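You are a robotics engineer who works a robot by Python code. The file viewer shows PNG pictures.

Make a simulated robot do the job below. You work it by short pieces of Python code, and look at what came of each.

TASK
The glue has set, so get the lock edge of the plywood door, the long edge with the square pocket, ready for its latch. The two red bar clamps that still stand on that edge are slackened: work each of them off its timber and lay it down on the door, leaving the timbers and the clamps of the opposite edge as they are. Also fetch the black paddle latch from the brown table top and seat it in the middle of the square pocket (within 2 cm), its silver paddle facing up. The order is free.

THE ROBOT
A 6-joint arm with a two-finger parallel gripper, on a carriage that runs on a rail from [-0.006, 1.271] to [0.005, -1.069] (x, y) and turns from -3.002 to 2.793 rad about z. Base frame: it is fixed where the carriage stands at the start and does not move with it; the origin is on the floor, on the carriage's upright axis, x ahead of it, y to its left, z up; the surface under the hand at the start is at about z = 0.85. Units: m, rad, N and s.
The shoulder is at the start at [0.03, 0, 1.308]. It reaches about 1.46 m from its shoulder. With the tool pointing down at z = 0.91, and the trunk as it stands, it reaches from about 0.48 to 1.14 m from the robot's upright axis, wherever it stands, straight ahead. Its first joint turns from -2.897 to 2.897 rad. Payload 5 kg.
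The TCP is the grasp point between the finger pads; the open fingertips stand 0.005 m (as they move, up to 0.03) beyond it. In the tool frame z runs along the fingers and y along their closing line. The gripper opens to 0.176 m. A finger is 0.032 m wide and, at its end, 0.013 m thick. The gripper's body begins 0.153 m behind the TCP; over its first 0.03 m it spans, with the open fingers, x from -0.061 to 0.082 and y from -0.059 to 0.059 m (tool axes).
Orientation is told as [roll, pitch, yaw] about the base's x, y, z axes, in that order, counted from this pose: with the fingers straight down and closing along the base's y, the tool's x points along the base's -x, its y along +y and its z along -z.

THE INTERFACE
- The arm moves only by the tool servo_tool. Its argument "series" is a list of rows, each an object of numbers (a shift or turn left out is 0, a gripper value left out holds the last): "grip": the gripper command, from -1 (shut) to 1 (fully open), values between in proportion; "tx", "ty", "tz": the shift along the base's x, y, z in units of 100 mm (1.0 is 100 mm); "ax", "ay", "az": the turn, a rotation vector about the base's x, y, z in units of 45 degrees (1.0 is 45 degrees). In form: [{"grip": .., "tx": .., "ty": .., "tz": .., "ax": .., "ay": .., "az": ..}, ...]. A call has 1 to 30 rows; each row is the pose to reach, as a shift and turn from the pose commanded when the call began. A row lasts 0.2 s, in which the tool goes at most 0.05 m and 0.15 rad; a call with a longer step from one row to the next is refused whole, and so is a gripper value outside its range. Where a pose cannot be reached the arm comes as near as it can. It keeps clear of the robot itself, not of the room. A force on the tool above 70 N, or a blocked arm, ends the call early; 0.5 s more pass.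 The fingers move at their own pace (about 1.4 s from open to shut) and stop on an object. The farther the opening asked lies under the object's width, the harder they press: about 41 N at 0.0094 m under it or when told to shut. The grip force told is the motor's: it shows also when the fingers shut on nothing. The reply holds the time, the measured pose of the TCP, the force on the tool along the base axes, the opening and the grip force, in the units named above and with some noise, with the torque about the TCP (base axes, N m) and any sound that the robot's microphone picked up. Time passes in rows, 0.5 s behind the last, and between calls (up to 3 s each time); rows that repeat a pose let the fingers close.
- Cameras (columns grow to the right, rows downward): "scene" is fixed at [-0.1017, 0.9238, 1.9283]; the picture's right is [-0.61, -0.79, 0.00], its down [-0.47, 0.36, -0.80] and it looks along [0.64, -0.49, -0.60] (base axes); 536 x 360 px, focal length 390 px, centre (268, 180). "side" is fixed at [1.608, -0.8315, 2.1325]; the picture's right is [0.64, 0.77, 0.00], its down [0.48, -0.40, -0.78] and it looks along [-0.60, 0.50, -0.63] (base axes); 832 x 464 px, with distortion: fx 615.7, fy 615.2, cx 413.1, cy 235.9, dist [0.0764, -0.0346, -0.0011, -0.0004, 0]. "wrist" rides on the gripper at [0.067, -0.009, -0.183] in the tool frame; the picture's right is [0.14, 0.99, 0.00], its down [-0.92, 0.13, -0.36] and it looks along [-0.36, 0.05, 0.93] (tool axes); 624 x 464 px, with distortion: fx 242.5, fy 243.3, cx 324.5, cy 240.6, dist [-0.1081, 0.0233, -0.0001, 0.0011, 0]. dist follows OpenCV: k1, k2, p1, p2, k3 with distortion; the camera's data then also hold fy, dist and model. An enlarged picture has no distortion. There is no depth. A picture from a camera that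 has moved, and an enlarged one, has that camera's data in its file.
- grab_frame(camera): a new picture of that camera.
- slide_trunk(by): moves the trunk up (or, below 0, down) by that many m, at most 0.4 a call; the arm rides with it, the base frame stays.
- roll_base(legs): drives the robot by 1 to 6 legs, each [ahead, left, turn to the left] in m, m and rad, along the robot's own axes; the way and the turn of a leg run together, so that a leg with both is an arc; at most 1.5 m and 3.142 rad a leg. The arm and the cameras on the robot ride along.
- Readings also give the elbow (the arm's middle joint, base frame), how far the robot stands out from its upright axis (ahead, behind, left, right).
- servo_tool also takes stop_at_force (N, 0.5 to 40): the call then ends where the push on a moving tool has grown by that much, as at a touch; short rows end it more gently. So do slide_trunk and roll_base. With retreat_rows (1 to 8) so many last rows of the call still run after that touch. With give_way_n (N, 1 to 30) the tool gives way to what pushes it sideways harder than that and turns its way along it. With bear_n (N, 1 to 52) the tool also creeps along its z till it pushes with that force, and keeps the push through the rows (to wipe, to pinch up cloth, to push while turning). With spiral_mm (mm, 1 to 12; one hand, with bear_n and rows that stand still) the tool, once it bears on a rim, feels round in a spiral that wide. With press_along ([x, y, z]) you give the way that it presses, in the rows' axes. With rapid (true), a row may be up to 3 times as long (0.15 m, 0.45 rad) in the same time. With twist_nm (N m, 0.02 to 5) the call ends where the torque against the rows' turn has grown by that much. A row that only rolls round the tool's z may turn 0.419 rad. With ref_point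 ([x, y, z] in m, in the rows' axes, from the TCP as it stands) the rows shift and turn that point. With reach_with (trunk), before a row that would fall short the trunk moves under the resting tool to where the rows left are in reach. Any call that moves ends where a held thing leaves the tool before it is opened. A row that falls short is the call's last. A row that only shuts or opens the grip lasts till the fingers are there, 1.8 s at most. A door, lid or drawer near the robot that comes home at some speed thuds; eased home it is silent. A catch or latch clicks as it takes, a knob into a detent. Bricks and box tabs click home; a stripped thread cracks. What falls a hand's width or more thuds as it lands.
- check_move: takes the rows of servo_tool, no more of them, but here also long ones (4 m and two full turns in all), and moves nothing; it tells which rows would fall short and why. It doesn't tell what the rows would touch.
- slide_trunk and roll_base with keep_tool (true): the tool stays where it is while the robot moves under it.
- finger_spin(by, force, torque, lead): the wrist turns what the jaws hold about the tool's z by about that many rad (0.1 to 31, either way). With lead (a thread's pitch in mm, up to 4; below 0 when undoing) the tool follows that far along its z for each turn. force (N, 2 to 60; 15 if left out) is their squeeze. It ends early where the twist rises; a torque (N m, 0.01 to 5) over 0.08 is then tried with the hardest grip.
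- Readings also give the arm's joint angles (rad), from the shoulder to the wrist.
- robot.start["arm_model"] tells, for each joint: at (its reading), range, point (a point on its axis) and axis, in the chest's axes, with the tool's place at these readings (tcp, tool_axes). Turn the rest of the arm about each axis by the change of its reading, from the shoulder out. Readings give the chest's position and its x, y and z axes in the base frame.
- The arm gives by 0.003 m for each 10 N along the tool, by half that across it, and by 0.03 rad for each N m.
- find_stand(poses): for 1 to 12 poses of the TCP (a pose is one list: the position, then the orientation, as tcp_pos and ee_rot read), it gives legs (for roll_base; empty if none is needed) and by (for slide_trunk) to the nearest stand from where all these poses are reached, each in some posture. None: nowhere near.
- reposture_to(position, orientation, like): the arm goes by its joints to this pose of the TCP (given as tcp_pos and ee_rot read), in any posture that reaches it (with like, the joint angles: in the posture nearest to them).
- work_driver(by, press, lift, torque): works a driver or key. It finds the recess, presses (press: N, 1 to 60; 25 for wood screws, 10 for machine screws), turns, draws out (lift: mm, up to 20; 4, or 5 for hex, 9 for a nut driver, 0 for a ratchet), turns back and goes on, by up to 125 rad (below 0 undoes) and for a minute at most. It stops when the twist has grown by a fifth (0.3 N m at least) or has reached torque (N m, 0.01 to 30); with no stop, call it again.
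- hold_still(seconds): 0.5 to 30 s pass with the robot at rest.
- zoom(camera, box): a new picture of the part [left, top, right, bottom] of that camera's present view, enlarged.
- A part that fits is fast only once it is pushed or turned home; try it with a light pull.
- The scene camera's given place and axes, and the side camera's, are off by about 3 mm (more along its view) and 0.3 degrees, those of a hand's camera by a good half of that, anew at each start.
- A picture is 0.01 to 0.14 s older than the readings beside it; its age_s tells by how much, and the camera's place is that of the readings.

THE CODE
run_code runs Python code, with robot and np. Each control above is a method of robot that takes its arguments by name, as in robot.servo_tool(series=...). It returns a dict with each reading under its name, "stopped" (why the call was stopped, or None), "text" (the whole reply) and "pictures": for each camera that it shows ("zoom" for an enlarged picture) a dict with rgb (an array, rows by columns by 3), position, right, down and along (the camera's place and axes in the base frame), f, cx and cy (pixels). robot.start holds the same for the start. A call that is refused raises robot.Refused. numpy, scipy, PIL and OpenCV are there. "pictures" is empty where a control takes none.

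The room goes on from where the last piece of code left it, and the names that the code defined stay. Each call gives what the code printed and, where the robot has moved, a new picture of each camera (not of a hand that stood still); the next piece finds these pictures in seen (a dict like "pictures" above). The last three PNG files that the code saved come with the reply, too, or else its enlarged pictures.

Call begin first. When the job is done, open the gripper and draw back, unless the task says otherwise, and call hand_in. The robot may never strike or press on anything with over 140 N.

Request:
begin()

```text
The code runs in /workdir/runs/start0.
time: 0.0
tcp_pos: [0.5935, -0.4693, 1.4338]
ee_rot: [-0.001, 0.001, 0.003]
contact_force: [-0.2, -0.7, 0.3]
moment: [-0.03, 0.02, -0.02]
width: 0.176
gripper_force: 0.1
joint angles: [0.696, 0.374, 0.0, 1.571, 0.0, 1.199, -0.696]
elbow: [0.245, -0.1774, 1.8974]
trunk travel left (down, up): [-0.275, 0.075]
robot x, y, heading: [0.0018, 0.0016, 0.004]
stands out: [0.659, 0.247, 1.501, 1.3]
chest position: [-0.001, 0.0008, 1.3084]
chest axes: [[1.0, 0.0, 0.0], [0.0, 1.0, 0.0], [0.0, 0.0, 1.0]]
at 0 s; pictures: scene, wrist, side
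```

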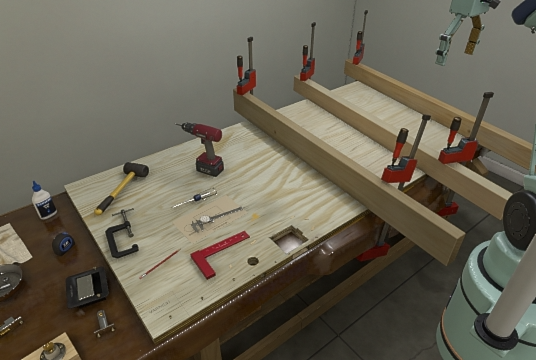

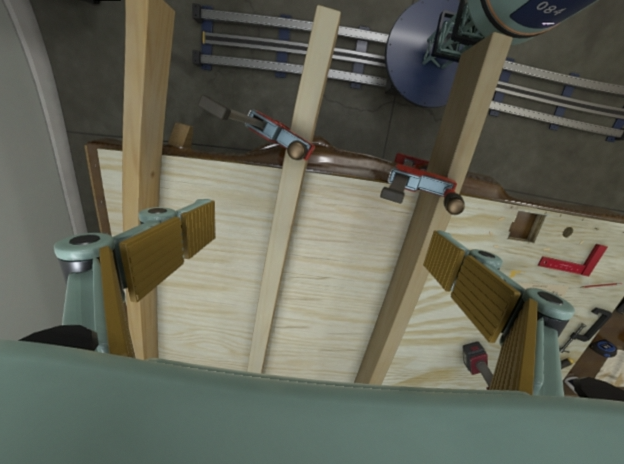

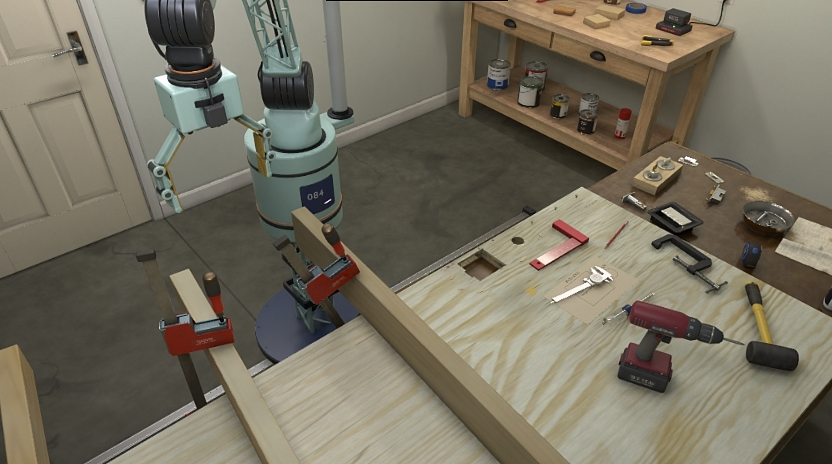

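```python
import json
print(robot.start.keys())
print(robot.start['arm_model'])
for k,v in robot.start['pictures'].items():
    print(k,{a:(b if a!='rgb' else b.shape) for a,b in v.items()})
from PIL import Image
def save(p,name):
    Image.fromarray(p['rgb']).save(name)
z1=robot.zoom(camera='scene',box=[350,80,510,280])
z2=robot.zoom(camera='side',box=[120,200,380,430])
z3=robot.zoom(camera='side',box=[610,140,770,270])
```

```text
dict_keys(['stopped', 'text', 'time', 'tcp_pos', 'ee_rot', 'contact_force', 'moment', 'width', 'gripper_force', 'joint angles', 'elbow', 'trunk travel left (down, up)', 'robot x, y, heading', 'stands out', 'chest position', 'chest axes', 'pictures', 'arm_model'])
{'at': [0.69551, 0.37315, 0.0, 1.56992, 0.0, 1.19852, -0.69551], 'range': [[-2.86234, 2.86234], [-1.46608, 2.05949], [0.0, 0.0], [0.03491, 2.56563], [-2.86234, 2.86234], [-2.00713, 2.00713], [-3.00197, 3.00197]], 'point': [[0.03, 0.0, -0.178], [0.03, 0.0, 0.0], [0.0845, -0.0455, 0.1815], [0.244, -0.1786, 0.5885], [0.3642, -0.2789, 0.5757], [0.5929, -0.4699, 0.4593], [0.5929, -0.4699, 0.3893]], 'axis': [[0.0, 0.0, -1.0], [0.6408, 0.7677, 0.0], [0.0, 0.0, 0.0], [0.6408, 0.7677, 0.0], [0.7151, -0.5969, -0.3637], [0.6408, 0.7677, 0.0], [-0.0001, 0.0, -1.0]], 'slides': [False, False, False, False, False, False, False], 'tcp': [0.5929, -0.4699, 0.1263], 'tool_axes': [[-1.0, 0.0, 0.0001], [0.0, 1.0, 0.0], [-0.0001, 0.0, -1.0]]}
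scene {'position': array([-0.1017,  0.9238,  1.9283]), 'right': array([-0.6098, -0.7925,  0.    ]), 'down': array([-0.4739,  0.3646, -0.8015]), 'along': array([ 0.6352, -0.4888, -0.5979]), 'f': 390.4, 'cx': 268.0, 'cy': 180.0, 'age_s': 0.076, 'rgb': (360, 536, 3)}
wrist {'position': array([ 0.5265, -0.4799,  1.6183]), 'right': array([-1.390e-01,  9.903e-01, -3.000e-04]), 'down': array([0.9233, 0.1296, 0.3617]), 'along': array([ 0.3582,  0.05  , -0.9323]), 'f': 242.5, 'cx': 324.5, 'cy': 240.6, 'fy': 243.3, 'dist': array([-1.081e-01,  2.330e-02, -1.000e-04,  1.100e-03,  0.000e+00]), 'model': 'radial', 'age_s': 0.046, 'rgb': (464, 624, 3)}
side {'position': array([ 1.608 , -0.8315,  2.1325]), 'right': array([0.6399, 0.7684, 0.    ]), 'down': array([ 0.4812, -0.4007, -0.7797]), 'along': array([-0.5991,  0.4989, -0.6262]), 'f': 615.7, 'cx': 413.1, 'cy': 235.9, 'fy': 615.2, 'dist': array([ 0.0764, -0.0346, -0.0011, -0.0004,  0.    ]), 'model': 'radial', 'age_s': 0.069, 'rgb': (464, 832, 3)}
at 0 s; pictures: 002_zoom.png, 003_zoom.png, 004_zoom.png
```

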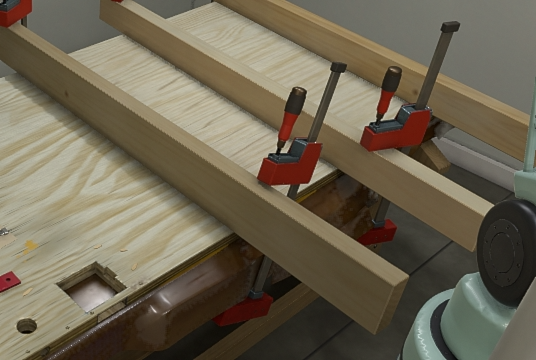

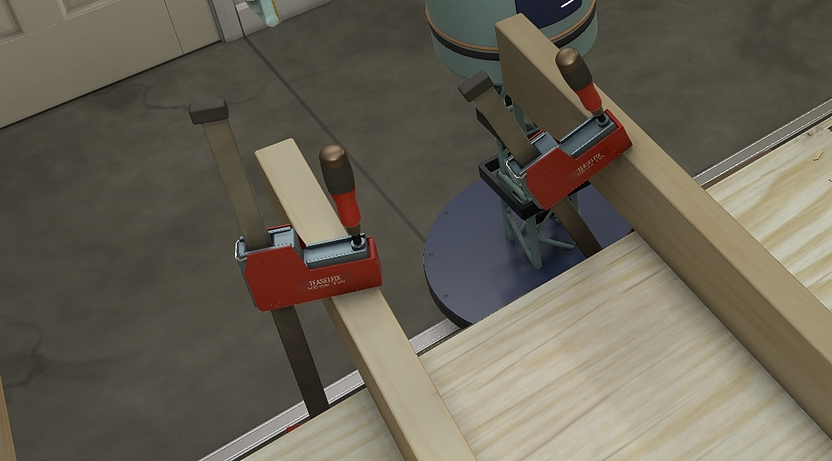

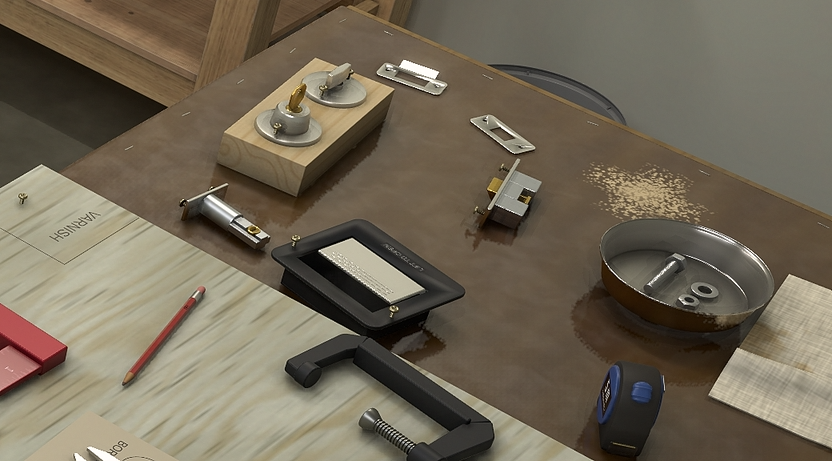

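```python
import cv2
from scipy.spatial.transform import Rotation as Rot
np.set_printoptions(precision=4,suppress=True,linewidth=160)
def Kd(p):
    K=np.array([[p['f'],0,p['cx']],[0,p.get('fy',p['f']),p['cy']],[0,0,1.]])
    d=np.array(p['dist']) if p.get('dist') is not None else np.zeros(5)
    return K,d
def ray(p,u,v):
    K,d=Kd(p)
    xy=cv2.undistortPointsIter(np.array([[[u,v]]],float),K,d,None,None,(cv2.TERM_CRITERIA_COUNT|cv2.TERM_CRITERIA_EPS,100,1e-9))[0,0]
    r=xy[0]*np.array(p['right'])+xy[1]*np.array(p['down'])+np.array(p['along'])
    return np.array(p['position']),r/np.linalg.norm(r)
def onz(p,u,v,z):
    o,r=ray(p,u,v); return o+r*(z-o[2])/r[2]
def tri(*obs):
    A=np.zeros((3,3));b=np.zeros(3);rs=[]
    for p,u,v in obs:
        o,r=ray(p,u,v);M=np.eye(3)-np.outer(r,r);A+=M;b+=M@o;rs.append((o,M))
    x=np.linalg.solve(A,b)
    return x,[round(float(np.linalg.norm(M@(x-o))),4) for o,M in rs]
def proj(p,X):
    X=np.atleast_2d(np.array(X,float))-np.array(p['position'])
    R=np.array([p['right'],p['down'],p['along']])
    K,d=Kd(p)
    return cv2.projectPoints((X@R.T).reshape(-1,1,3),np.zeros(3),np.zeros(3),K,d)[0].reshape(-1,2)
def Z(cam,box):
    return robot.zoom(camera=cam,box=box)['pictures']['zoom']
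S0=robot.start['pictures']
print({a:(b if a!='rgb' else b.shape) for a,b in z1['pictures']['zoom'].items()})
za=Z('scene',[345,175,475,265])
zb=Z('scene',[375,85,505,190])
zc=Z('wrist',[190,80,480,230])
```

```text
{'position': array([-0.1017,  0.9238,  1.9283]), 'right': array([-0.6098, -0.7925,  0.    ]), 'down': array([-0.4739,  0.3646, -0.8015]), 'along': array([ 0.6352, -0.4888, -0.5979]), 'f': 702.7, 'cx': 53.6, 'cy': 180.0, 'age_s': 0.076, 'rgb': (360, 536, 3)}
at 0 s; pictures: 005_zoom.png, 006_zoom.png, 007_zoom.png
```

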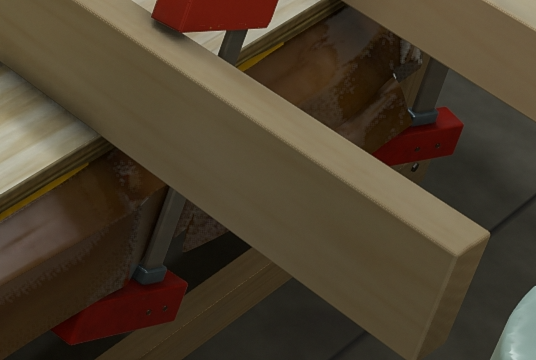

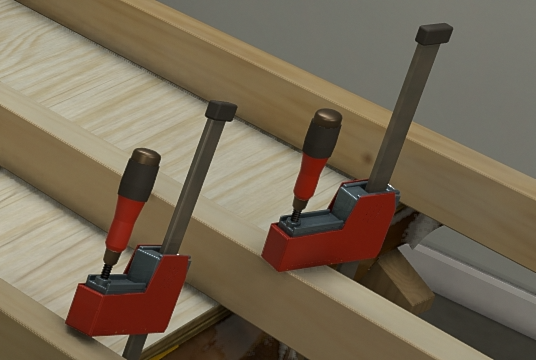

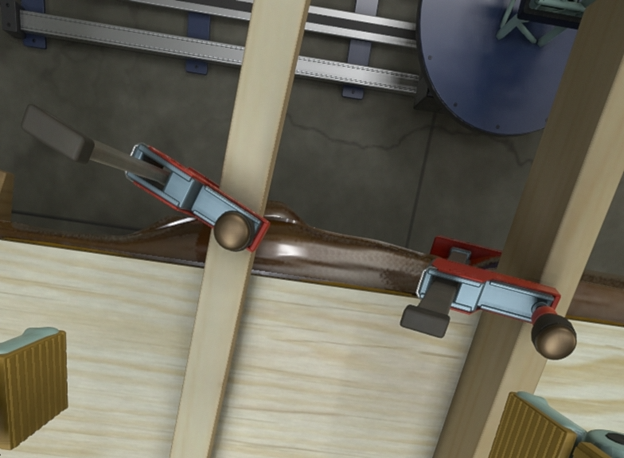

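```python
z2p=z2['pictures']['zoom'];z1p=z1['pictures']['zoom'];z3p=z3['pictures']['zoom']
print('A cap',tri((zb,222,106),(z2p,473,79),(zc,425,322)))
print('A handle',tri((zb,146,155),(z2p,567,55),(zc,553,340)))
print('B cap',tri((zb,434,29),(z2p,208,106),(zc,50,133)))
print('B handle',tri((zb,328,115),(z2p,333,152),(zc,232,232)))
W0=S0['wrist'];SC=S0['scene'];SD=S0['side']
print('hole',tri((SC,253,261),(SD,517,240),(W0,568,232)))
print('pocket',tri((SC,289,239),(SD,481,264),(W0,526,226)))
zd=Z('scene',[235,210,325,270]);ze=Z('side',[440,220,560,290]);zf=Z('scene',[45,250,145,330])
```

```text
A cap (array([ 0.5807, -0.3635,  1.2435]), [0.0059, 0.0055, 0.0014])
A handle (array([ 0.5852, -0.2434,  1.2199]), [0.006, 0.005, 0.0036])
B cap (array([ 0.4969, -0.6255,  1.2926]), [0.0055, 0.0031, 0.0027])
B handle (array([ 0.538 , -0.5248,  1.1978]), [0.0046, 0.0037, 0.001])
hole (array([0.6545, 0.4004, 0.8915]), [0.0058, 0.006, 0.0024])
pocket (array([0.6609, 0.2313, 0.8883]), [0.0061, 0.0047, 0.0035])
at 0 s; pictures: 008_zoom.png, 009_zoom.png, 010_zoom.png
```

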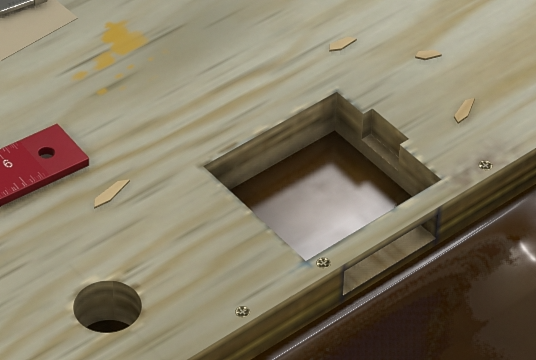

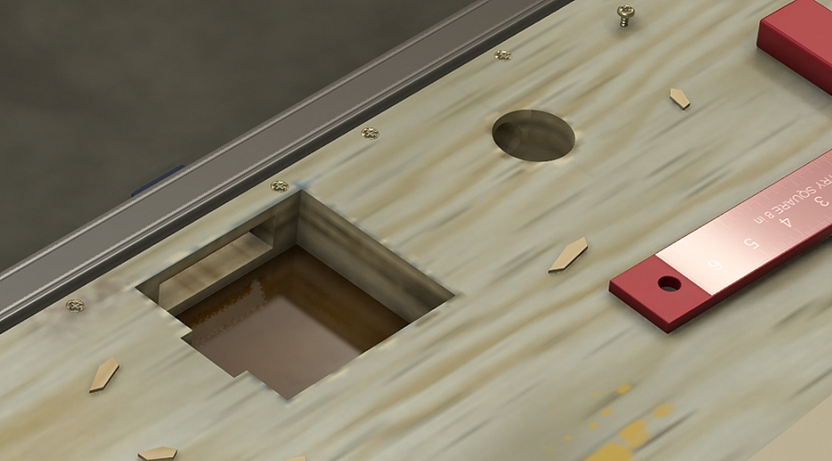

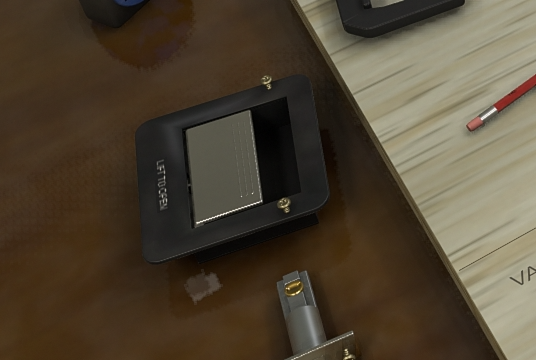

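```python
# pocket corners
P=[tri((zd,204,166),(ze,456,295)),tri((zd,336,91),(ze,289,400)),tri((zd,441,180),(ze,135,288)),tri((zd,306,263),(ze,302,190))]
for p in P: print(p)
# latch flange corners
L=[tri((zf,134,124),(z3p,468,294)),tri((zf,308,73),(z3p,374,334)),tri((zf,331,207),(z3p,268,252)),tri((zf,145,265),(z3p,362,217))]
for p in L: print(p)
print('screws',tri((zf,266,79),(z3p,394,310)),tri((zf,284,204),(z3p,296,238)))
zg=Z('side',[640,190,720,245])
zh=Z('side',[150,290,250,370])
zi=Z('side',[270,215,370,335])
```

```text
(array([0.711 , 0.2876, 0.8909]), [0.0039, 0.0039])
(array([0.7126, 0.1782, 0.8907]), [0.0042, 0.0042])
(array([0.6125, 0.1775, 0.89  ]), [0.0045, 0.0045])
(array([0.611 , 0.2876, 0.8896]), [0.0043, 0.0043])
(array([0.9766, 0.9387, 0.8898]), [0.0053, 0.0053])
(array([0.952 , 0.8206, 0.8865]), [0.0038, 0.0038])
(array([0.8189, 0.8504, 0.8888]), [0.0028, 0.0028])
(array([0.8459, 0.9674, 0.8916]), [0.0037, 0.0037])
screws (array([0.9513, 0.8487, 0.8999]), [0.0042, 0.0042]) (array([0.8304, 0.8759, 0.9002]), [0.0036, 0.0036])
at 0 s; pictures: 011_zoom.png, 012_zoom.png, 013_zoom.png
```

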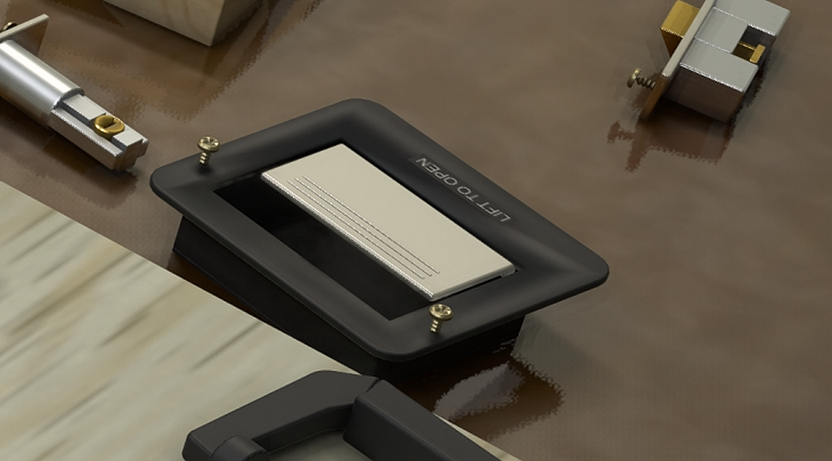

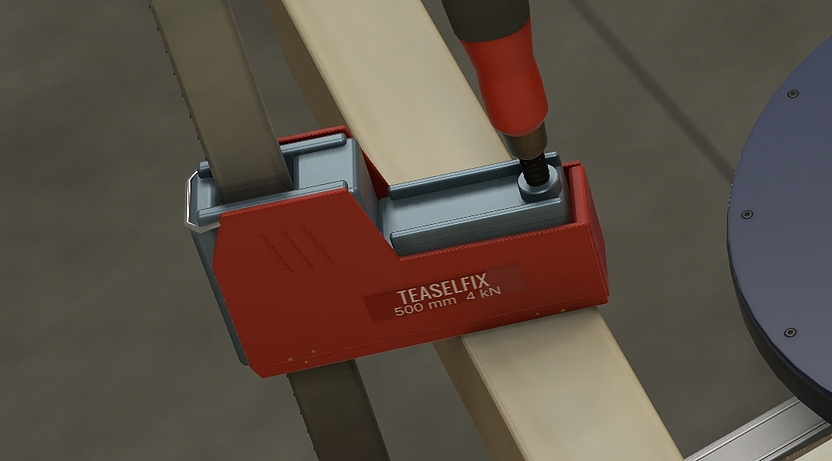

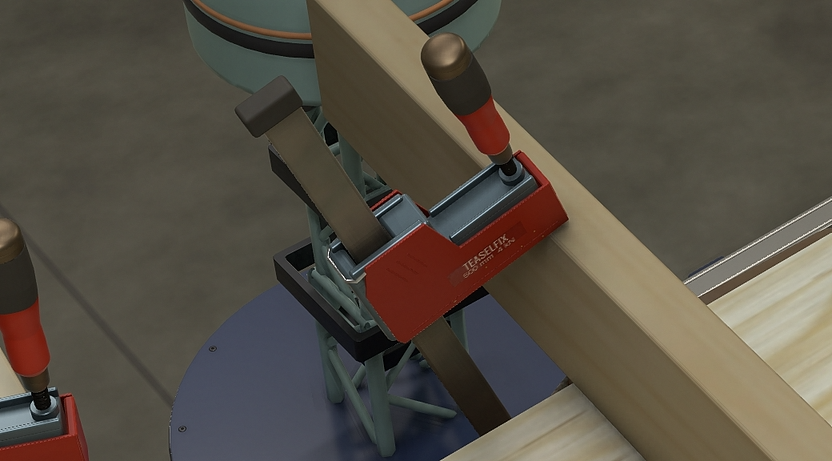

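```python
from PIL import ImageDraw
def ortho(p,z,xr,yr,res=0.002,grid=0.1):
    # image: right=+y, down=+x
    xs=np.arange(xr[0],xr[1],res);ys=np.arange(yr[0],yr[1],res)
    Y,X=np.meshgrid(ys,xs)
    Pw=np.stack([X,Y,np.full_like(X,z)],-1).reshape(-1,3)-np.array(p['position'])
    R=np.array([p['right'],p['down'],p['along']]);c=Pw@R.T
    K,d=Kd(p);x=c[:,0]/c[:,2];y=c[:,1]/c[:,2];r2=x*x+y*y
    k=1+d[0]*r2+d[1]*r2**2+d[4]*r2**3
    xd=x*k+2*d[2]*x*y+d[3]*(r2+2*x*x);yd=y*k+d[2]*(r2+2*y*y)+2*d[3]*x*y
    u=(K[0,0]*xd+K[0,2]);v=(K[1,1]*yd+K[1,2])
    bad=(c[:,2]<=0)|(r2>(4 if p['f']<300 else 1.0));u[bad]=-10;v[bad]=-10
    im=cv2.remap(p['rgb'],u.reshape(X.shape).astype(np.float32),v.reshape(X.shape).astype(np.float32),cv2.INTER_CUBIC)
    im=Image.fromarray(im);D=ImageDraw.Draw(im,'RGBA')
    if grid:
        for gx in np.arange(np.ceil(xr[0]/grid)*grid,xr[1],grid):
            r=(gx-xr[0])/res;D.line([(0,r),(im.width,r)],fill=(0,255,255,70));D.text((2,r),'%.2f'%gx,fill=(255,255,0,255))
        for gy in np.arange(np.ceil(yr[0]/grid)*grid,yr[1],grid):
            r=(gy-yr[0])/res;D.line([(r,0),(r,im.height)],fill=(0,255,255,70));D.text((r+2,2),'%.2f'%gy,fill=(255,255,0,255))
    return im
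ortho(SC,0.89,(0.2,1.7),(-1.3,1.3),0.0025).save('o1.png')
ortho(SD,0.89,(0.2,1.7),(-1.3,1.3),0.0025).save('o2.png')
ortho(W0,0.89,(0.2,1.7),(-1.3,1.3),0.0025).save('o3.png')
```

```text
at 0 s; pictures: o1.png, o2.png, o3.png
```

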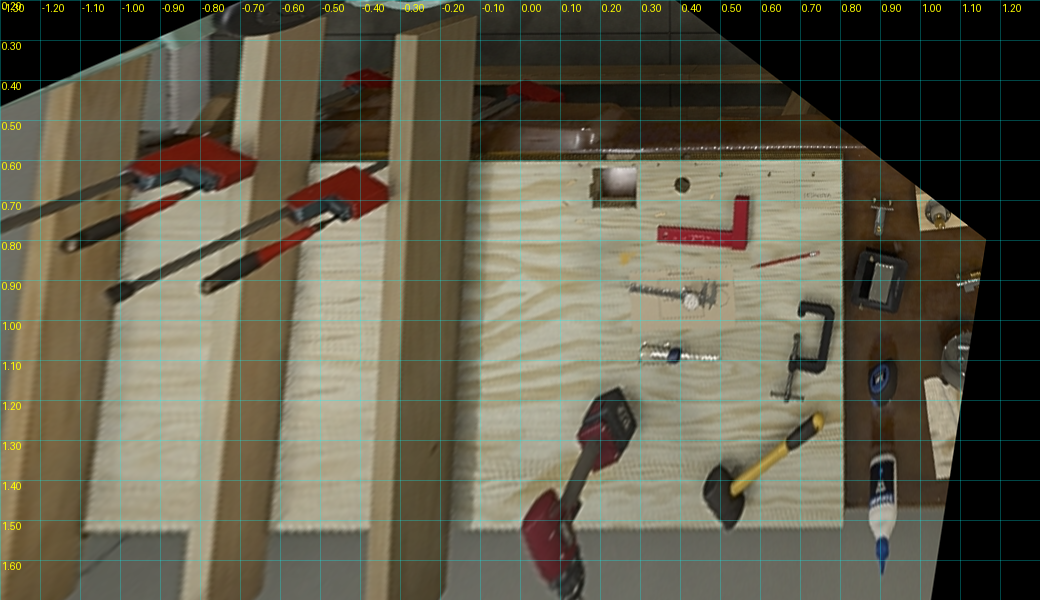

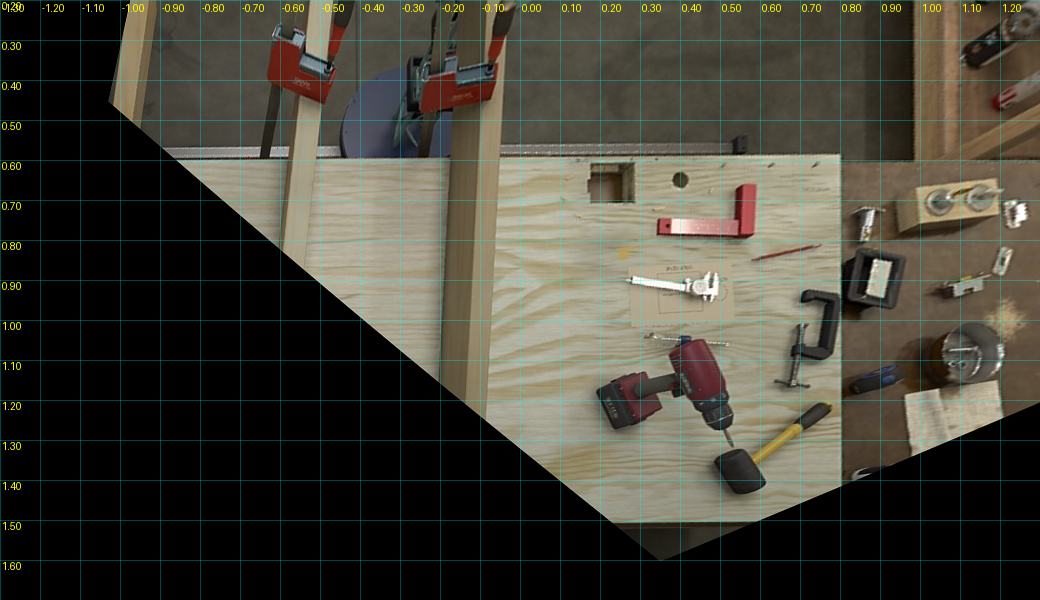

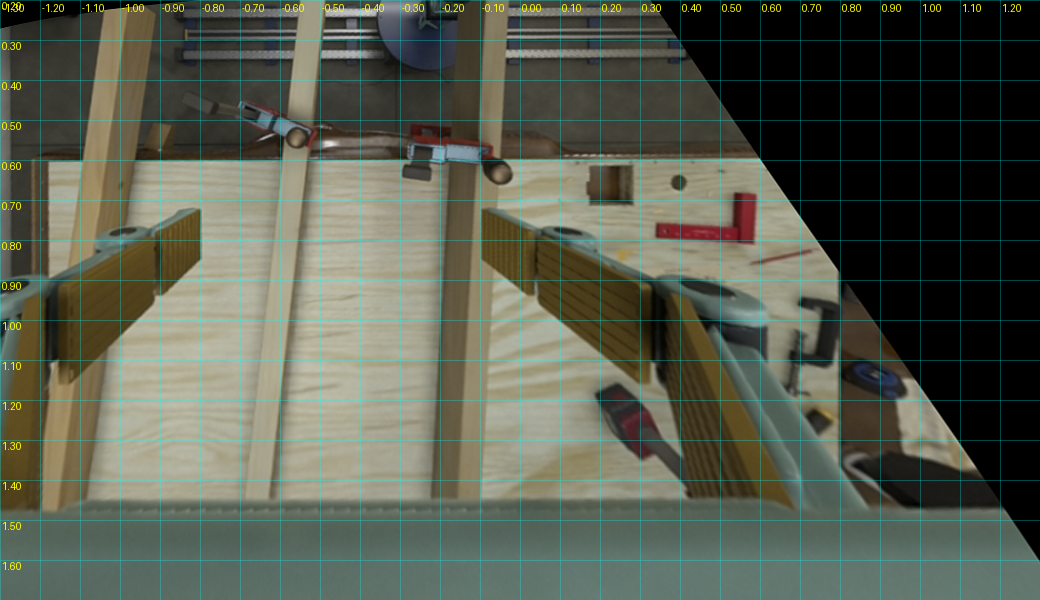

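```python
R0=np.diag([-1.,1,-1])
def Rof(e): return Rot.from_euler('xyz',e).as_matrix()@R0
def eof(R): return Rot.from_matrix(R@R0).as_euler('xyz')
def Rzy(z,y):
    z=np.array(z,float);z/=np.linalg.norm(z);y=np.array(y,float);y=y-z*(y@z);y/=np.linalg.norm(y)
    return np.stack([np.cross(y,z),y,z],1)
def rv(v): return Rot.from_rotvec(v).as_matrix()
ST={'p':np.array(robot.start['tcp_pos'],float),'R':Rof(robot.start['ee_rot']),'last':robot.start}
def show(r):
    print('t',r['time'],'stop',r['stopped'],'p',np.array(r['tcp_pos']),'rot',np.array(r['ee_rot']),'F',r['contact_force'],'M',r['moment'],'w',r['width'],'g',r['gripper_force'],'q',r['joint angles'])
    for l in r['text'].split('\n'):
        if not l.startswith(('time','tcp_pos','ee_rot','contact_force','moment','width','gripper_force','joint angles','elbow','trunk travel','robot x','stands out','chest')) and l.strip(): print('   >',l)
def sync(r):
    ST['p']=np.array(r['tcp_pos'],float);ST['R']=Rof(r['ee_rot']);ST['last']=r
def rows_of(poses,p0,R0_,grip=None):
    rows=[]
    for p,R in poses:
        d=(np.array(p)-p0)*10;a=Rot.from_matrix(R@R0_.T).as_rotvec()/(np.pi/4)
        row=dict(tx=float(d[0]),ty=float(d[1]),tz=float(d[2]),ax=float(a[0]),ay=float(a[1]),az=float(a[2]))
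        if grip is not None: row['grip']=float(grip)
        rows.append(row)
    return rows
def interp(p0,Ra,p1,Rb,step=0.03,astep=0.09,ease=True):
    p0=np.array(p0,float);p1=np.array(p1,float)
    w=Rot.from_matrix(Rb@Ra.T).as_rotvec()
    n=max(np.linalg.norm(p1-p0)/step,np.linalg.norm(w)/astep)
    if ease and n>2:
        n=int(np.ceil(n))+2
        v=np.ones(n);v[0]=v[-1]=1/3;v[1]=v[-2]=2/3
        s=np.cumsum(v)/v.sum()
    else:
        n=max(1,int(np.ceil(n)));s=np.arange(1,n+1)/n
    return [(p0+(p1-p0)*t,rv(w*t)@Ra) for t in s]
def follow(poses,grip=None,quiet=False,**kw):
    r=None
    for i in range(0,len(poses),30):
        ch=poses[i:i+30]
        r=robot.servo_tool(series=rows_of(ch,ST['p'],ST['R'],grip),**kw)
        err=np.linalg.norm(np.array(r['tcp_pos'])-ch[-1][0])
        if r['stopped'] or err>0.02:
            sync(r);print('STOP/short',r['stopped'],err);show(r);return r
        ST['p'],ST['R']=np.array(ch[-1][0],float),ch[-1][1];ST['last']=r
    if not quiet: show(r)
    return r
def go(p=None,R=None,step=0.03,astep=0.09,grip=None,**kw):
    p=ST['p'] if p is None else p;R=ST['R'] if R is None else R
    return follow(interp(ST['p'],ST['R'],p,R,step,astep),grip,**kw)
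def chk(p,R,n=10):
    w=Rot.from_matrix(R@ST['R'].T).as_rotvec()
    ps=[(ST['p']+(np.array(p)-ST['p'])*t,rv(w*t)@ST['R']) for t in np.arange(1,n+1)/n]
    print(robot.check_move(series=rows_of(ps,ST['p'],ST['R']))['text'])
def G(cam='wrist'): return robot.grab_frame(camera=cam)['pictures'][cam]
print('A end top -y',tri((z1p,410,274),(z2p,497,23)))
print('A end top +y',tri((z1p,393,288),(z2p,521,13)))
print('B end top +y',tri((SC,505,192),(z2p,292,138)))
print('B end',tri((W0,317,5),(z2p,255,151)),tri((W0,340,12),(z2p,292,138)))
print('A end',tri((W0,495,32),(z2p,497,23)),tri((W0,513,37),(z2p,521,13)))
chk([0.35,-0.38,1.35],Rzy([0.5,0,-0.86],[0,1,0]))
```

```text
A end top -y (array([ 0.2322, -0.1542,  1.0281]), [0.0027, 0.0027])
A end top +y (array([ 0.2313, -0.1081,  1.0225]), [0.0068, 0.0068])
B end top +y (array([ 0.2648, -0.4937,  1.0125]), [0.005, 0.005])
B end (array([ 0.232 , -0.5393,  0.9958]), [0.0012, 0.0012]) (array([ 0.2375, -0.4887,  0.9945]), [0.0016, 0.0016])
A end (array([ 0.2334, -0.1571,  1.0318]), [0.0002, 0.0002]) (array([ 0.2349, -0.1157,  1.0323]), [0.0008, 0.0008])
every row is in reach
at 0 s; pictures: scene, wrist, side
```

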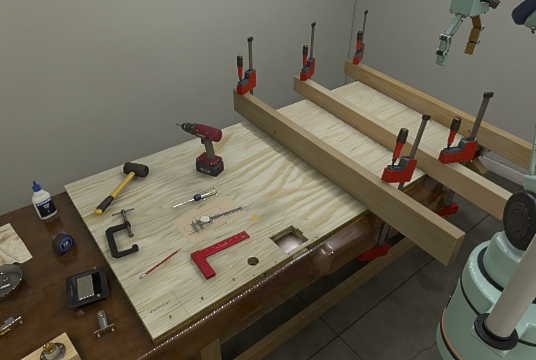

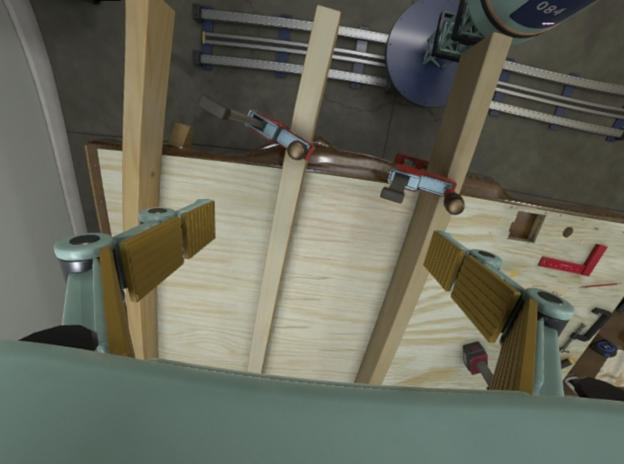

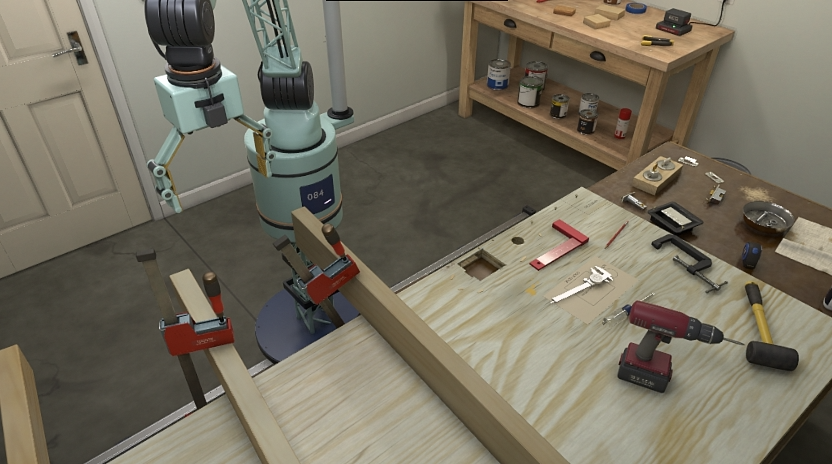

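```python
from scipy.optimize import least_squares
AM=robot.start['arm_model']
JI=[0,1,3,4,5,6]
def fk(q,chest=(0,0,1.3084),head=0.):
    R=np.eye(3);t=np.zeros(3);pts=[]
    for i in range(7):
        a=np.array(AM['axis'][i]);p=np.array(AM['point'][i])
        pts.append(R@p+t)
        if i==2: continue
        Ri=rv(a/np.linalg.norm(a)*(q[i]-AM['at'][i]))
        t=R@(p-Ri@p)+t;R=R@Ri
    tcp=R@np.array(AM['tcp'])+t;Rt=R@np.array(AM['tool_axes']).T
    H=rv([0,0,head]);c=np.array(chest)
    return H@tcp+c,H@Rt,[H@p+c for p in pts]
LO=np.array([r[0] for r in AM['range']])[JI];HI=np.array([r[1] for r in AM['range']])[JI]
def ik(p,R,q0,chest=(0,0,1.3084),head=0.):
    def full(x):
        q=np.zeros(7);q[JI]=x;return q
    def f(x):
        a,b,_=fk(full(x),chest,head);return np.r_[a-p,0.3*Rot.from_matrix(b@R.T).as_rotvec()]
    s=least_squares(f,np.clip(np.array(q0)[JI],LO+1e-4,HI-1e-4),bounds=(LO,HI))
    return full(s.x),np.linalg.norm(s.fun)
def path_ik(poses,q0,chest,head=0.,every=1):
    q=np.array(q0,float)
    for i,(p,R) in enumerate(poses):
        q,e=ik(np.array(p),R,q,chest,head)
        if i%every==0 or i==len(poses)-1 or e>1e-3:
            pts=fk(q,chest,head)[2]
            print(i,np.round(p,3),'q',np.round(q[JI],2),'err %.4f'%e,'elb',np.round(pts[3],2),'wr',np.round(pts[5],2))
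    return q
q0=robot.start['joint angles']
print(fk(q0)[0])
path_ik(interp(ST['p'],ST['R'],[0.36,-0.36,1.42],Rzy([0.4,0,-0.92],[0,1,0])),q0,(0,0,1.3084),every=4)
r=go([0.36,-0.36,1.42],Rzy([0.4,0,-0.92],[0,1,0]))
W1=G()
```

```text
[ 0.5922 -0.4698  1.4336]
0 [ 0.585 -0.465  1.433] q [ 0.7   0.35  1.6   0.01  1.17 -0.71] err 0.0000 elb [ 0.23 -0.17  1.9 ] wr [ 0.58 -0.46  1.77]
4 [ 0.49  -0.421  1.428] q [ 0.81  0.16  1.92  0.16  0.95 -0.9 ] err 0.0000 elb [ 0.13 -0.11  1.94] wr [ 0.43 -0.42  1.76]
8 [ 0.386 -0.372  1.422] q [ 1.   -0.03  2.19  0.42  0.82 -1.27] err 0.0000 elb [ 0.04 -0.02  1.96] wr [ 0.27 -0.37  1.73]
10 [ 0.36 -0.36  1.42] q [ 1.07 -0.07  2.25  0.5   0.82 -1.39] err 0.0000 elb [ 0.03 -0.    1.96] wr [ 0.23 -0.36  1.73]
t 2.7 stop None p [ 0.3588 -0.3601  1.4208] rot [ 0.002 -0.413 -0.004] F [0.2, 0.9, -0.1] M [0.0, 0.0, 0.02] w 0.176 g 0.1 q [1.072, -0.07, 0.0, 2.253, 0.503, 0.819, -1.393]
   > joints allow a turn about the tool's z of: [4.363, -1.571]
at 3 s; pictures: scene, wrist, side
```

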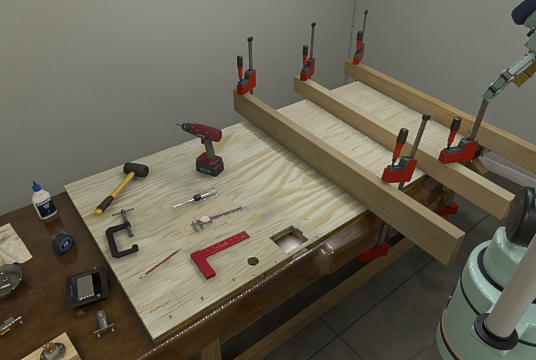

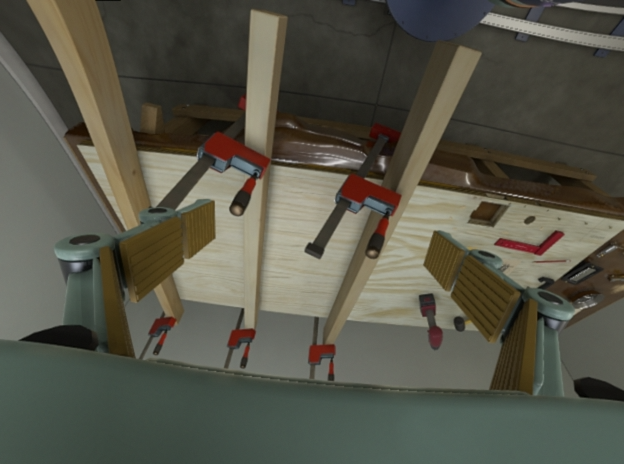

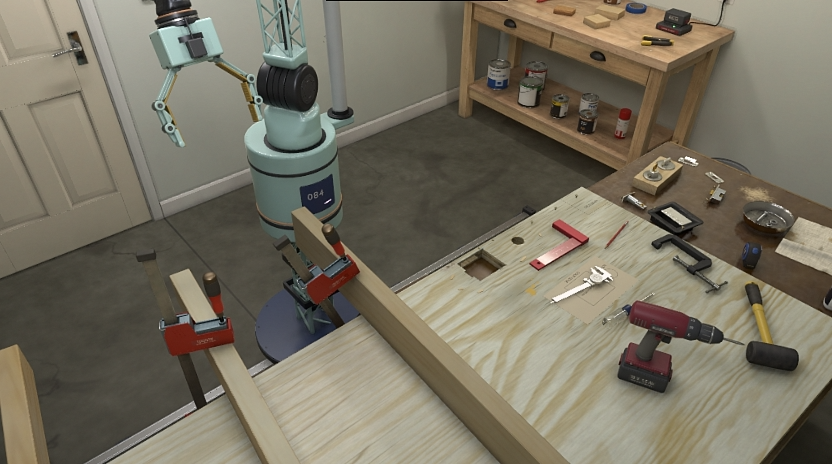

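```python
W1z=Z('wrist',[180,80,430,270])
r=robot.roll_base(legs=[[0,0.15,0]],keep_tool=True);show(r);sync(r);print(r['robot x, y, heading'],r['chest position'])
def chest(): 
    return ST['last']['chest position']
def head(): return ST['last']['robot x, y, heading'][2]
def sim(p,R,every=4):
    return path_ik(interp(ST['p'],ST['R'],p,R),ST['last']['joint angles'],chest(),0,every=every)
sim([0.34,-0.34,1.13],Rzy([0.65,0,-0.76],[0,1,0]))
chk([0.34,-0.34,1.13],Rzy([0.65,0,-0.76],[0,1,0]))
```

```text
t 6.8 stop None p [ 0.358  -0.3617  1.4217] rot [ 0.002 -0.413 -0.006] F [-0.2, -0.2, 0.2] M [-0.01, -0.04, -0.01] w 0.176 g 0.1 q [1.204, 0.129, 0.0, 2.021, 0.497, 0.899, -1.497]
[-0.0019, 0.1474, -0.0] [-0.0015, 0.1493, 1.309]
0 [ 0.357 -0.361  1.412] q [ 1.21  0.14  2.04  0.52  0.88 -1.53] err 0.0000 elb [0.08 0.02 1.95] wr [ 0.22 -0.36  1.72]
4 [ 0.351 -0.353  1.305] q [ 1.27  0.24  2.23  0.85  0.7  -1.94] err 0.0000 elb [ 0.09 -0.04  1.93] wr [ 0.18 -0.35  1.59]
8 [ 0.344 -0.344  1.188] q [ 1.34  0.42  2.38  1.34  0.65 -2.58] err 0.0000 elb [ 0.1  -0.15  1.88] wr [ 0.14 -0.34  1.45]
11 [ 0.34 -0.34  1.13] q [ 1.38  0.55  2.43  1.57  0.69 -2.89] err 0.0000 elb [ 0.1  -0.22  1.84] wr [ 0.12 -0.34  1.38]
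every row is in reach
at 7 s; pictures: scene, wrist, side, 019_zoom.png
```

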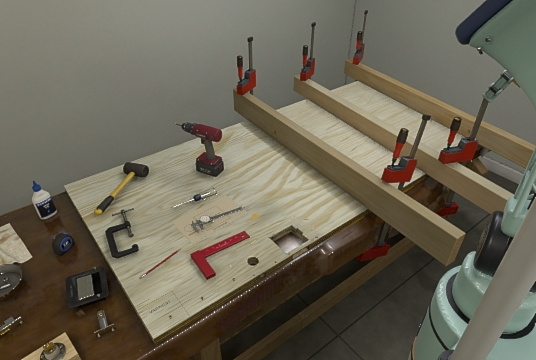

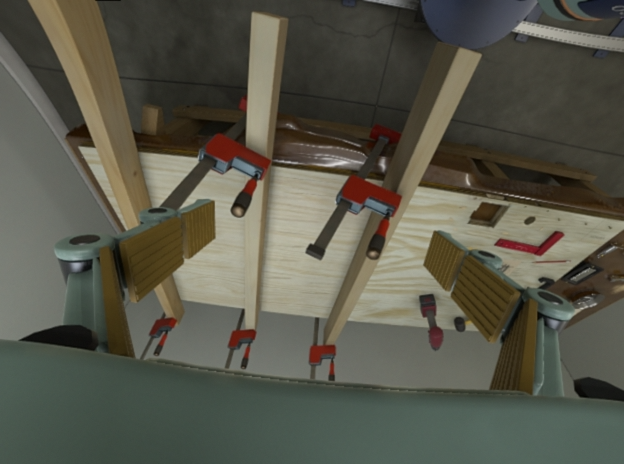

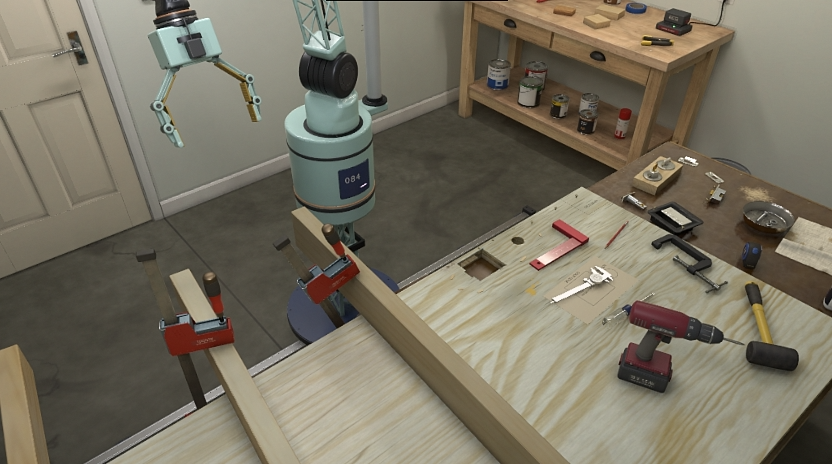

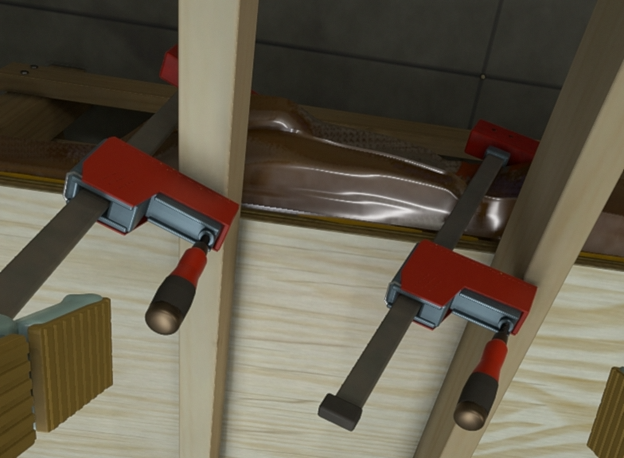

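```python
r=go([0.34,-0.34,1.15],Rzy([0.62,0,-0.78],[0,1,0]))
W2=G()
W2a=Z('wrist',[290,80,490,300])
W2b=Z('wrist',[110,80,310,300])
```

```text
t 9.6 stop None p [ 0.3387 -0.34    1.1475] rot [-0.003 -0.673  0.007] F [0.1, 0.0, 0.3] M [0.02, -0.05, 0.04] w 0.176 g 0.1 q [1.361, 0.499, 0.0, 2.417, 1.487, 0.658, -2.779]
   > joints allow a turn about the tool's z of: [5.76, -0.175]
at 10 s; pictures: scene, wrist, side, 025_zoom.png, 026_zoom.png
```

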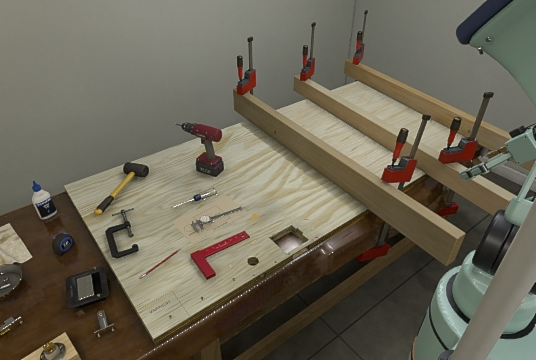

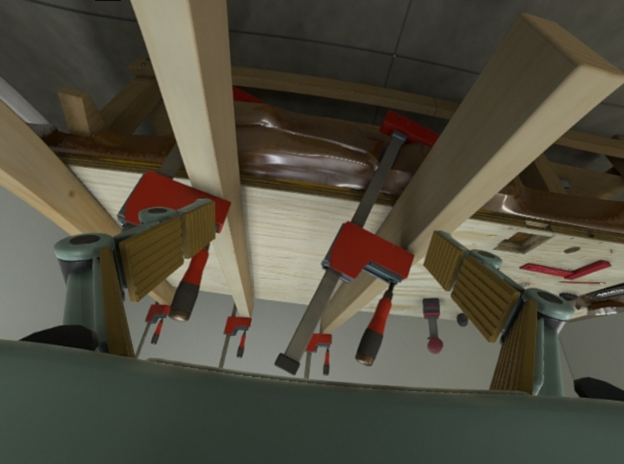

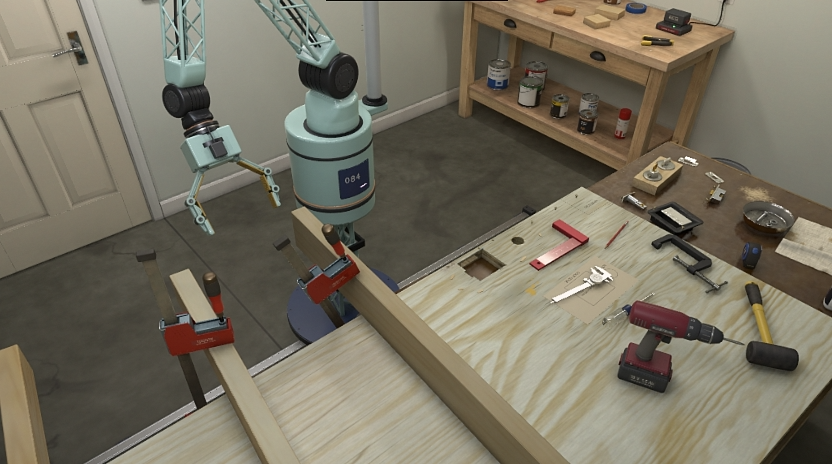

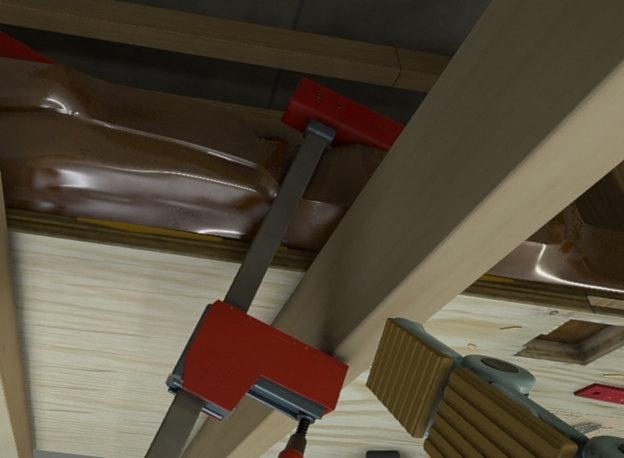

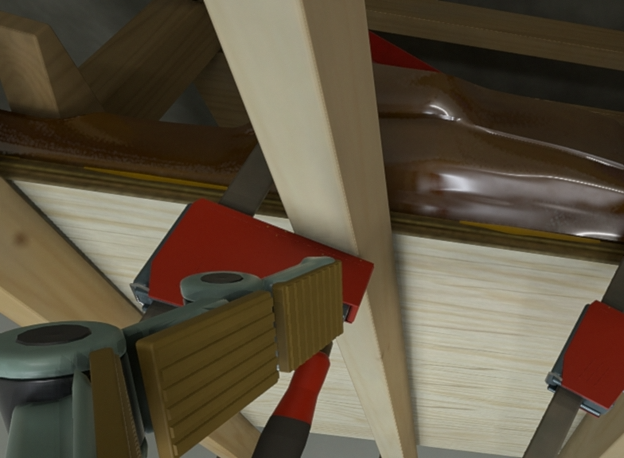

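```python
def big(p,name,s=1.5):
    im=Image.fromarray(p['rgb']);im.resize((int(im.width*s),int(im.height*s)),Image.LANCZOS).save(name)
W2c=Z('wrist',[310,210,430,300])
W2d=Z('wrist',[350,95,460,177])
W2e=Z('wrist',[265,280,405,385])
```

```text
at 10 s; pictures: 028_zoom.png, 029_zoom.png, 030_zoom.png
```

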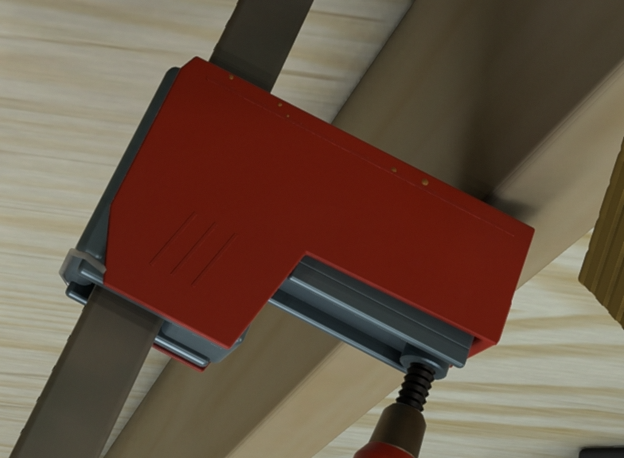

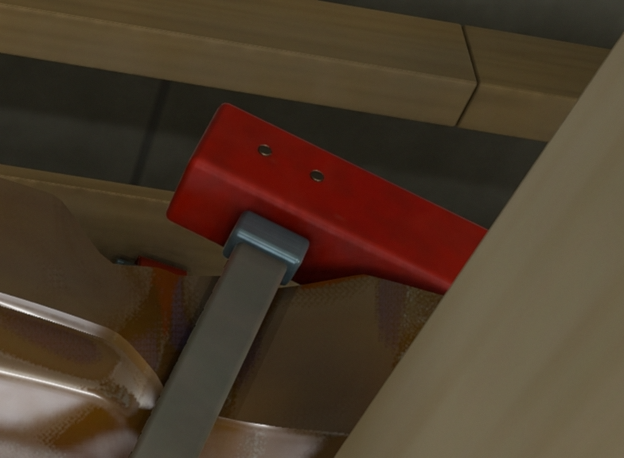

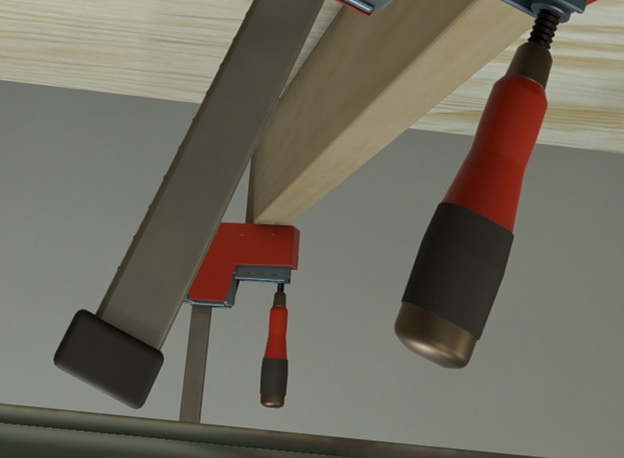

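```python
ptsA={
'c1':[(W2c,196,57),(W1z,421,240),(zb,164,332)],
'c2':[(W2c,535,229),(W1z,537,288),(zb,89,336)],
'c3':[(W2c,498,343),(W1z,525,313),(zb,102,298)],
'c4':[(W2c,305,251),(W1z,463,285),(zb,146,294)],
'c5':[(W2c,231,348),(W1z,445,307),(zb,162,255)],
'c6':[(W2c,105,285),(W1z,401,287),(zb,190,256)],
'l1':[(W2d,224,102),(W1z,481,120),(za,175,321)],
'r1':[(W2d,265,150),(za,165,310)],
'r2':[(W2d,317,177),(za,147,314)],
'cap':[(W2e,97,372),(W1z,337,418),(zc,425,322),(zi,264,96)],
'hand':[(W2e,432,356),(W1z,468,420),(zc,553,340),(zi,443,48)],
}
XA={}
for k,o in ptsA.items():
    x,e=tri(*o);XA[k]=x;print(k,x,e, tri(*o[:2]))
```

```text
c1 [ 0.5418 -0.29    0.9842] [0.0032, 0.0033, 0.002] (array([ 0.5398, -0.2902,  0.9849]), [0.0031, 0.0031])
c2 [ 0.5547 -0.156   1.032 ] [0.002, 0.0019, 0.0025] (array([ 0.5527, -0.1565,  1.0321]), [0.0015, 0.0015])
c3 [ 0.5605 -0.1729  1.0752] [0.0032, 0.0036, 0.0011] (array([ 0.5564, -0.175 ,  1.0781]), [0.003, 0.003])
c4 [ 0.5505 -0.2445  1.0542] [0.0016, 0.0025, 0.0017] (array([ 0.5466, -0.2456,  1.0566]), [0.0016, 0.0016])
c5 [ 0.5558 -0.2676  1.0932] [0.0006, 0.0024, 0.0029] (array([ 0.5524, -0.2681,  1.094 ]), [0.0002, 0.0002])
c6 [ 0.5483 -0.3143  1.0782] [0.001, 0.0024, 0.0018] (array([ 0.5444, -0.3148,  1.0803]), [0.001, 0.001])
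l1 [ 0.5051 -0.197   0.6483] [0.0029, 0.0002, 0.0026] (array([ 0.5095, -0.194 ,  0.6343]), [0.0004, 0.0004])
r1 [ 0.5086 -0.1767  0.6762] [0.0025, 0.0025] (array([ 0.5086, -0.1767,  0.6762]), [0.0025, 0.0025])
r2 [ 0.5126 -0.1497  0.6845] [0.0024, 0.0024] (array([ 0.5126, -0.1497,  0.6845]), [0.0024, 0.0024])
cap [ 0.5791 -0.3657  1.2426] [0.003, 0.0004, 0.002, 0.0029] (array([ 0.583 , -0.3662,  1.2395]), [0.0003, 0.0003])
hand [ 0.5829 -0.2456  1.2225] [0.0024, 0.0006, 0.0031, 0.0015] (array([ 0.582 , -0.2449,  1.2229]), [0.0015, 0.0015])
at 10 s; pictures: none, as the robot has not moved
```

```python
zs=Z('side',[140,70,300,250])
sim([0.33,-0.52,1.18],Rzy([0.62,-0.1,-0.78],[0.15,1,0]))
r=go([0.33,-0.52,1.18],Rzy([0.62,-0.1,-0.78],[0.15,1,0]))
W3=G();W3a=Z('wrist',[170,80,490,390])
r=go([0.31,-0.70,1.15],Rzy([0.62,-0.05,-0.78],[0.1,1,0]))
W4=G();W4a=Z('wrist',[270,90,500,390])
```

```text
0 [ 0.34  -0.349  1.151] q [ 1.37  0.5   2.4   1.47  0.66 -2.75] err 0.0000 elb [ 0.1  -0.19  1.86] wr [ 0.13 -0.35  1.41]
4 [ 0.334 -0.443  1.167] q [ 1.4   0.53  2.24  1.35  0.67 -2.53] err 0.0000 elb [ 0.09 -0.21  1.85] wr [ 0.13 -0.42  1.43]
8 [ 0.33 -0.52  1.18] q [ 1.42  0.56  2.1   1.26  0.68 -2.37] err 0.0000 elb [ 0.09 -0.23  1.83] wr [ 0.12 -0.49  1.44]
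t 11.8 stop None p [ 0.3286 -0.5203  1.1787] rot [-0.005 -0.676 -0.147] F [-0.3, -0.8, -0.1] M [0.01, 0.0, 0.02] w 0.176 g 0.2 q [1.422, 0.562, 0.0, 2.093, 1.246, 0.681, -2.358]
   > joints allow a turn about the tool's z of: [5.236, -0.524]
t 14.0 stop None p [ 0.3098 -0.6998  1.1489] rot [ 0.013 -0.674 -0.103] F [0.3, -0.4, 0.5] M [0.0, 0.03, -0.03] w 0.176 g 0.0 q [1.482, 0.789, 0.0, 1.635, 0.956, 0.855, -2.091]
   > joints allow a turn about the tool's z of: [5.061, -0.873]
at 14 s; pictures: scene, wrist, side, 031_zoom.png, 034_zoom.png, 037_zoom.png
```

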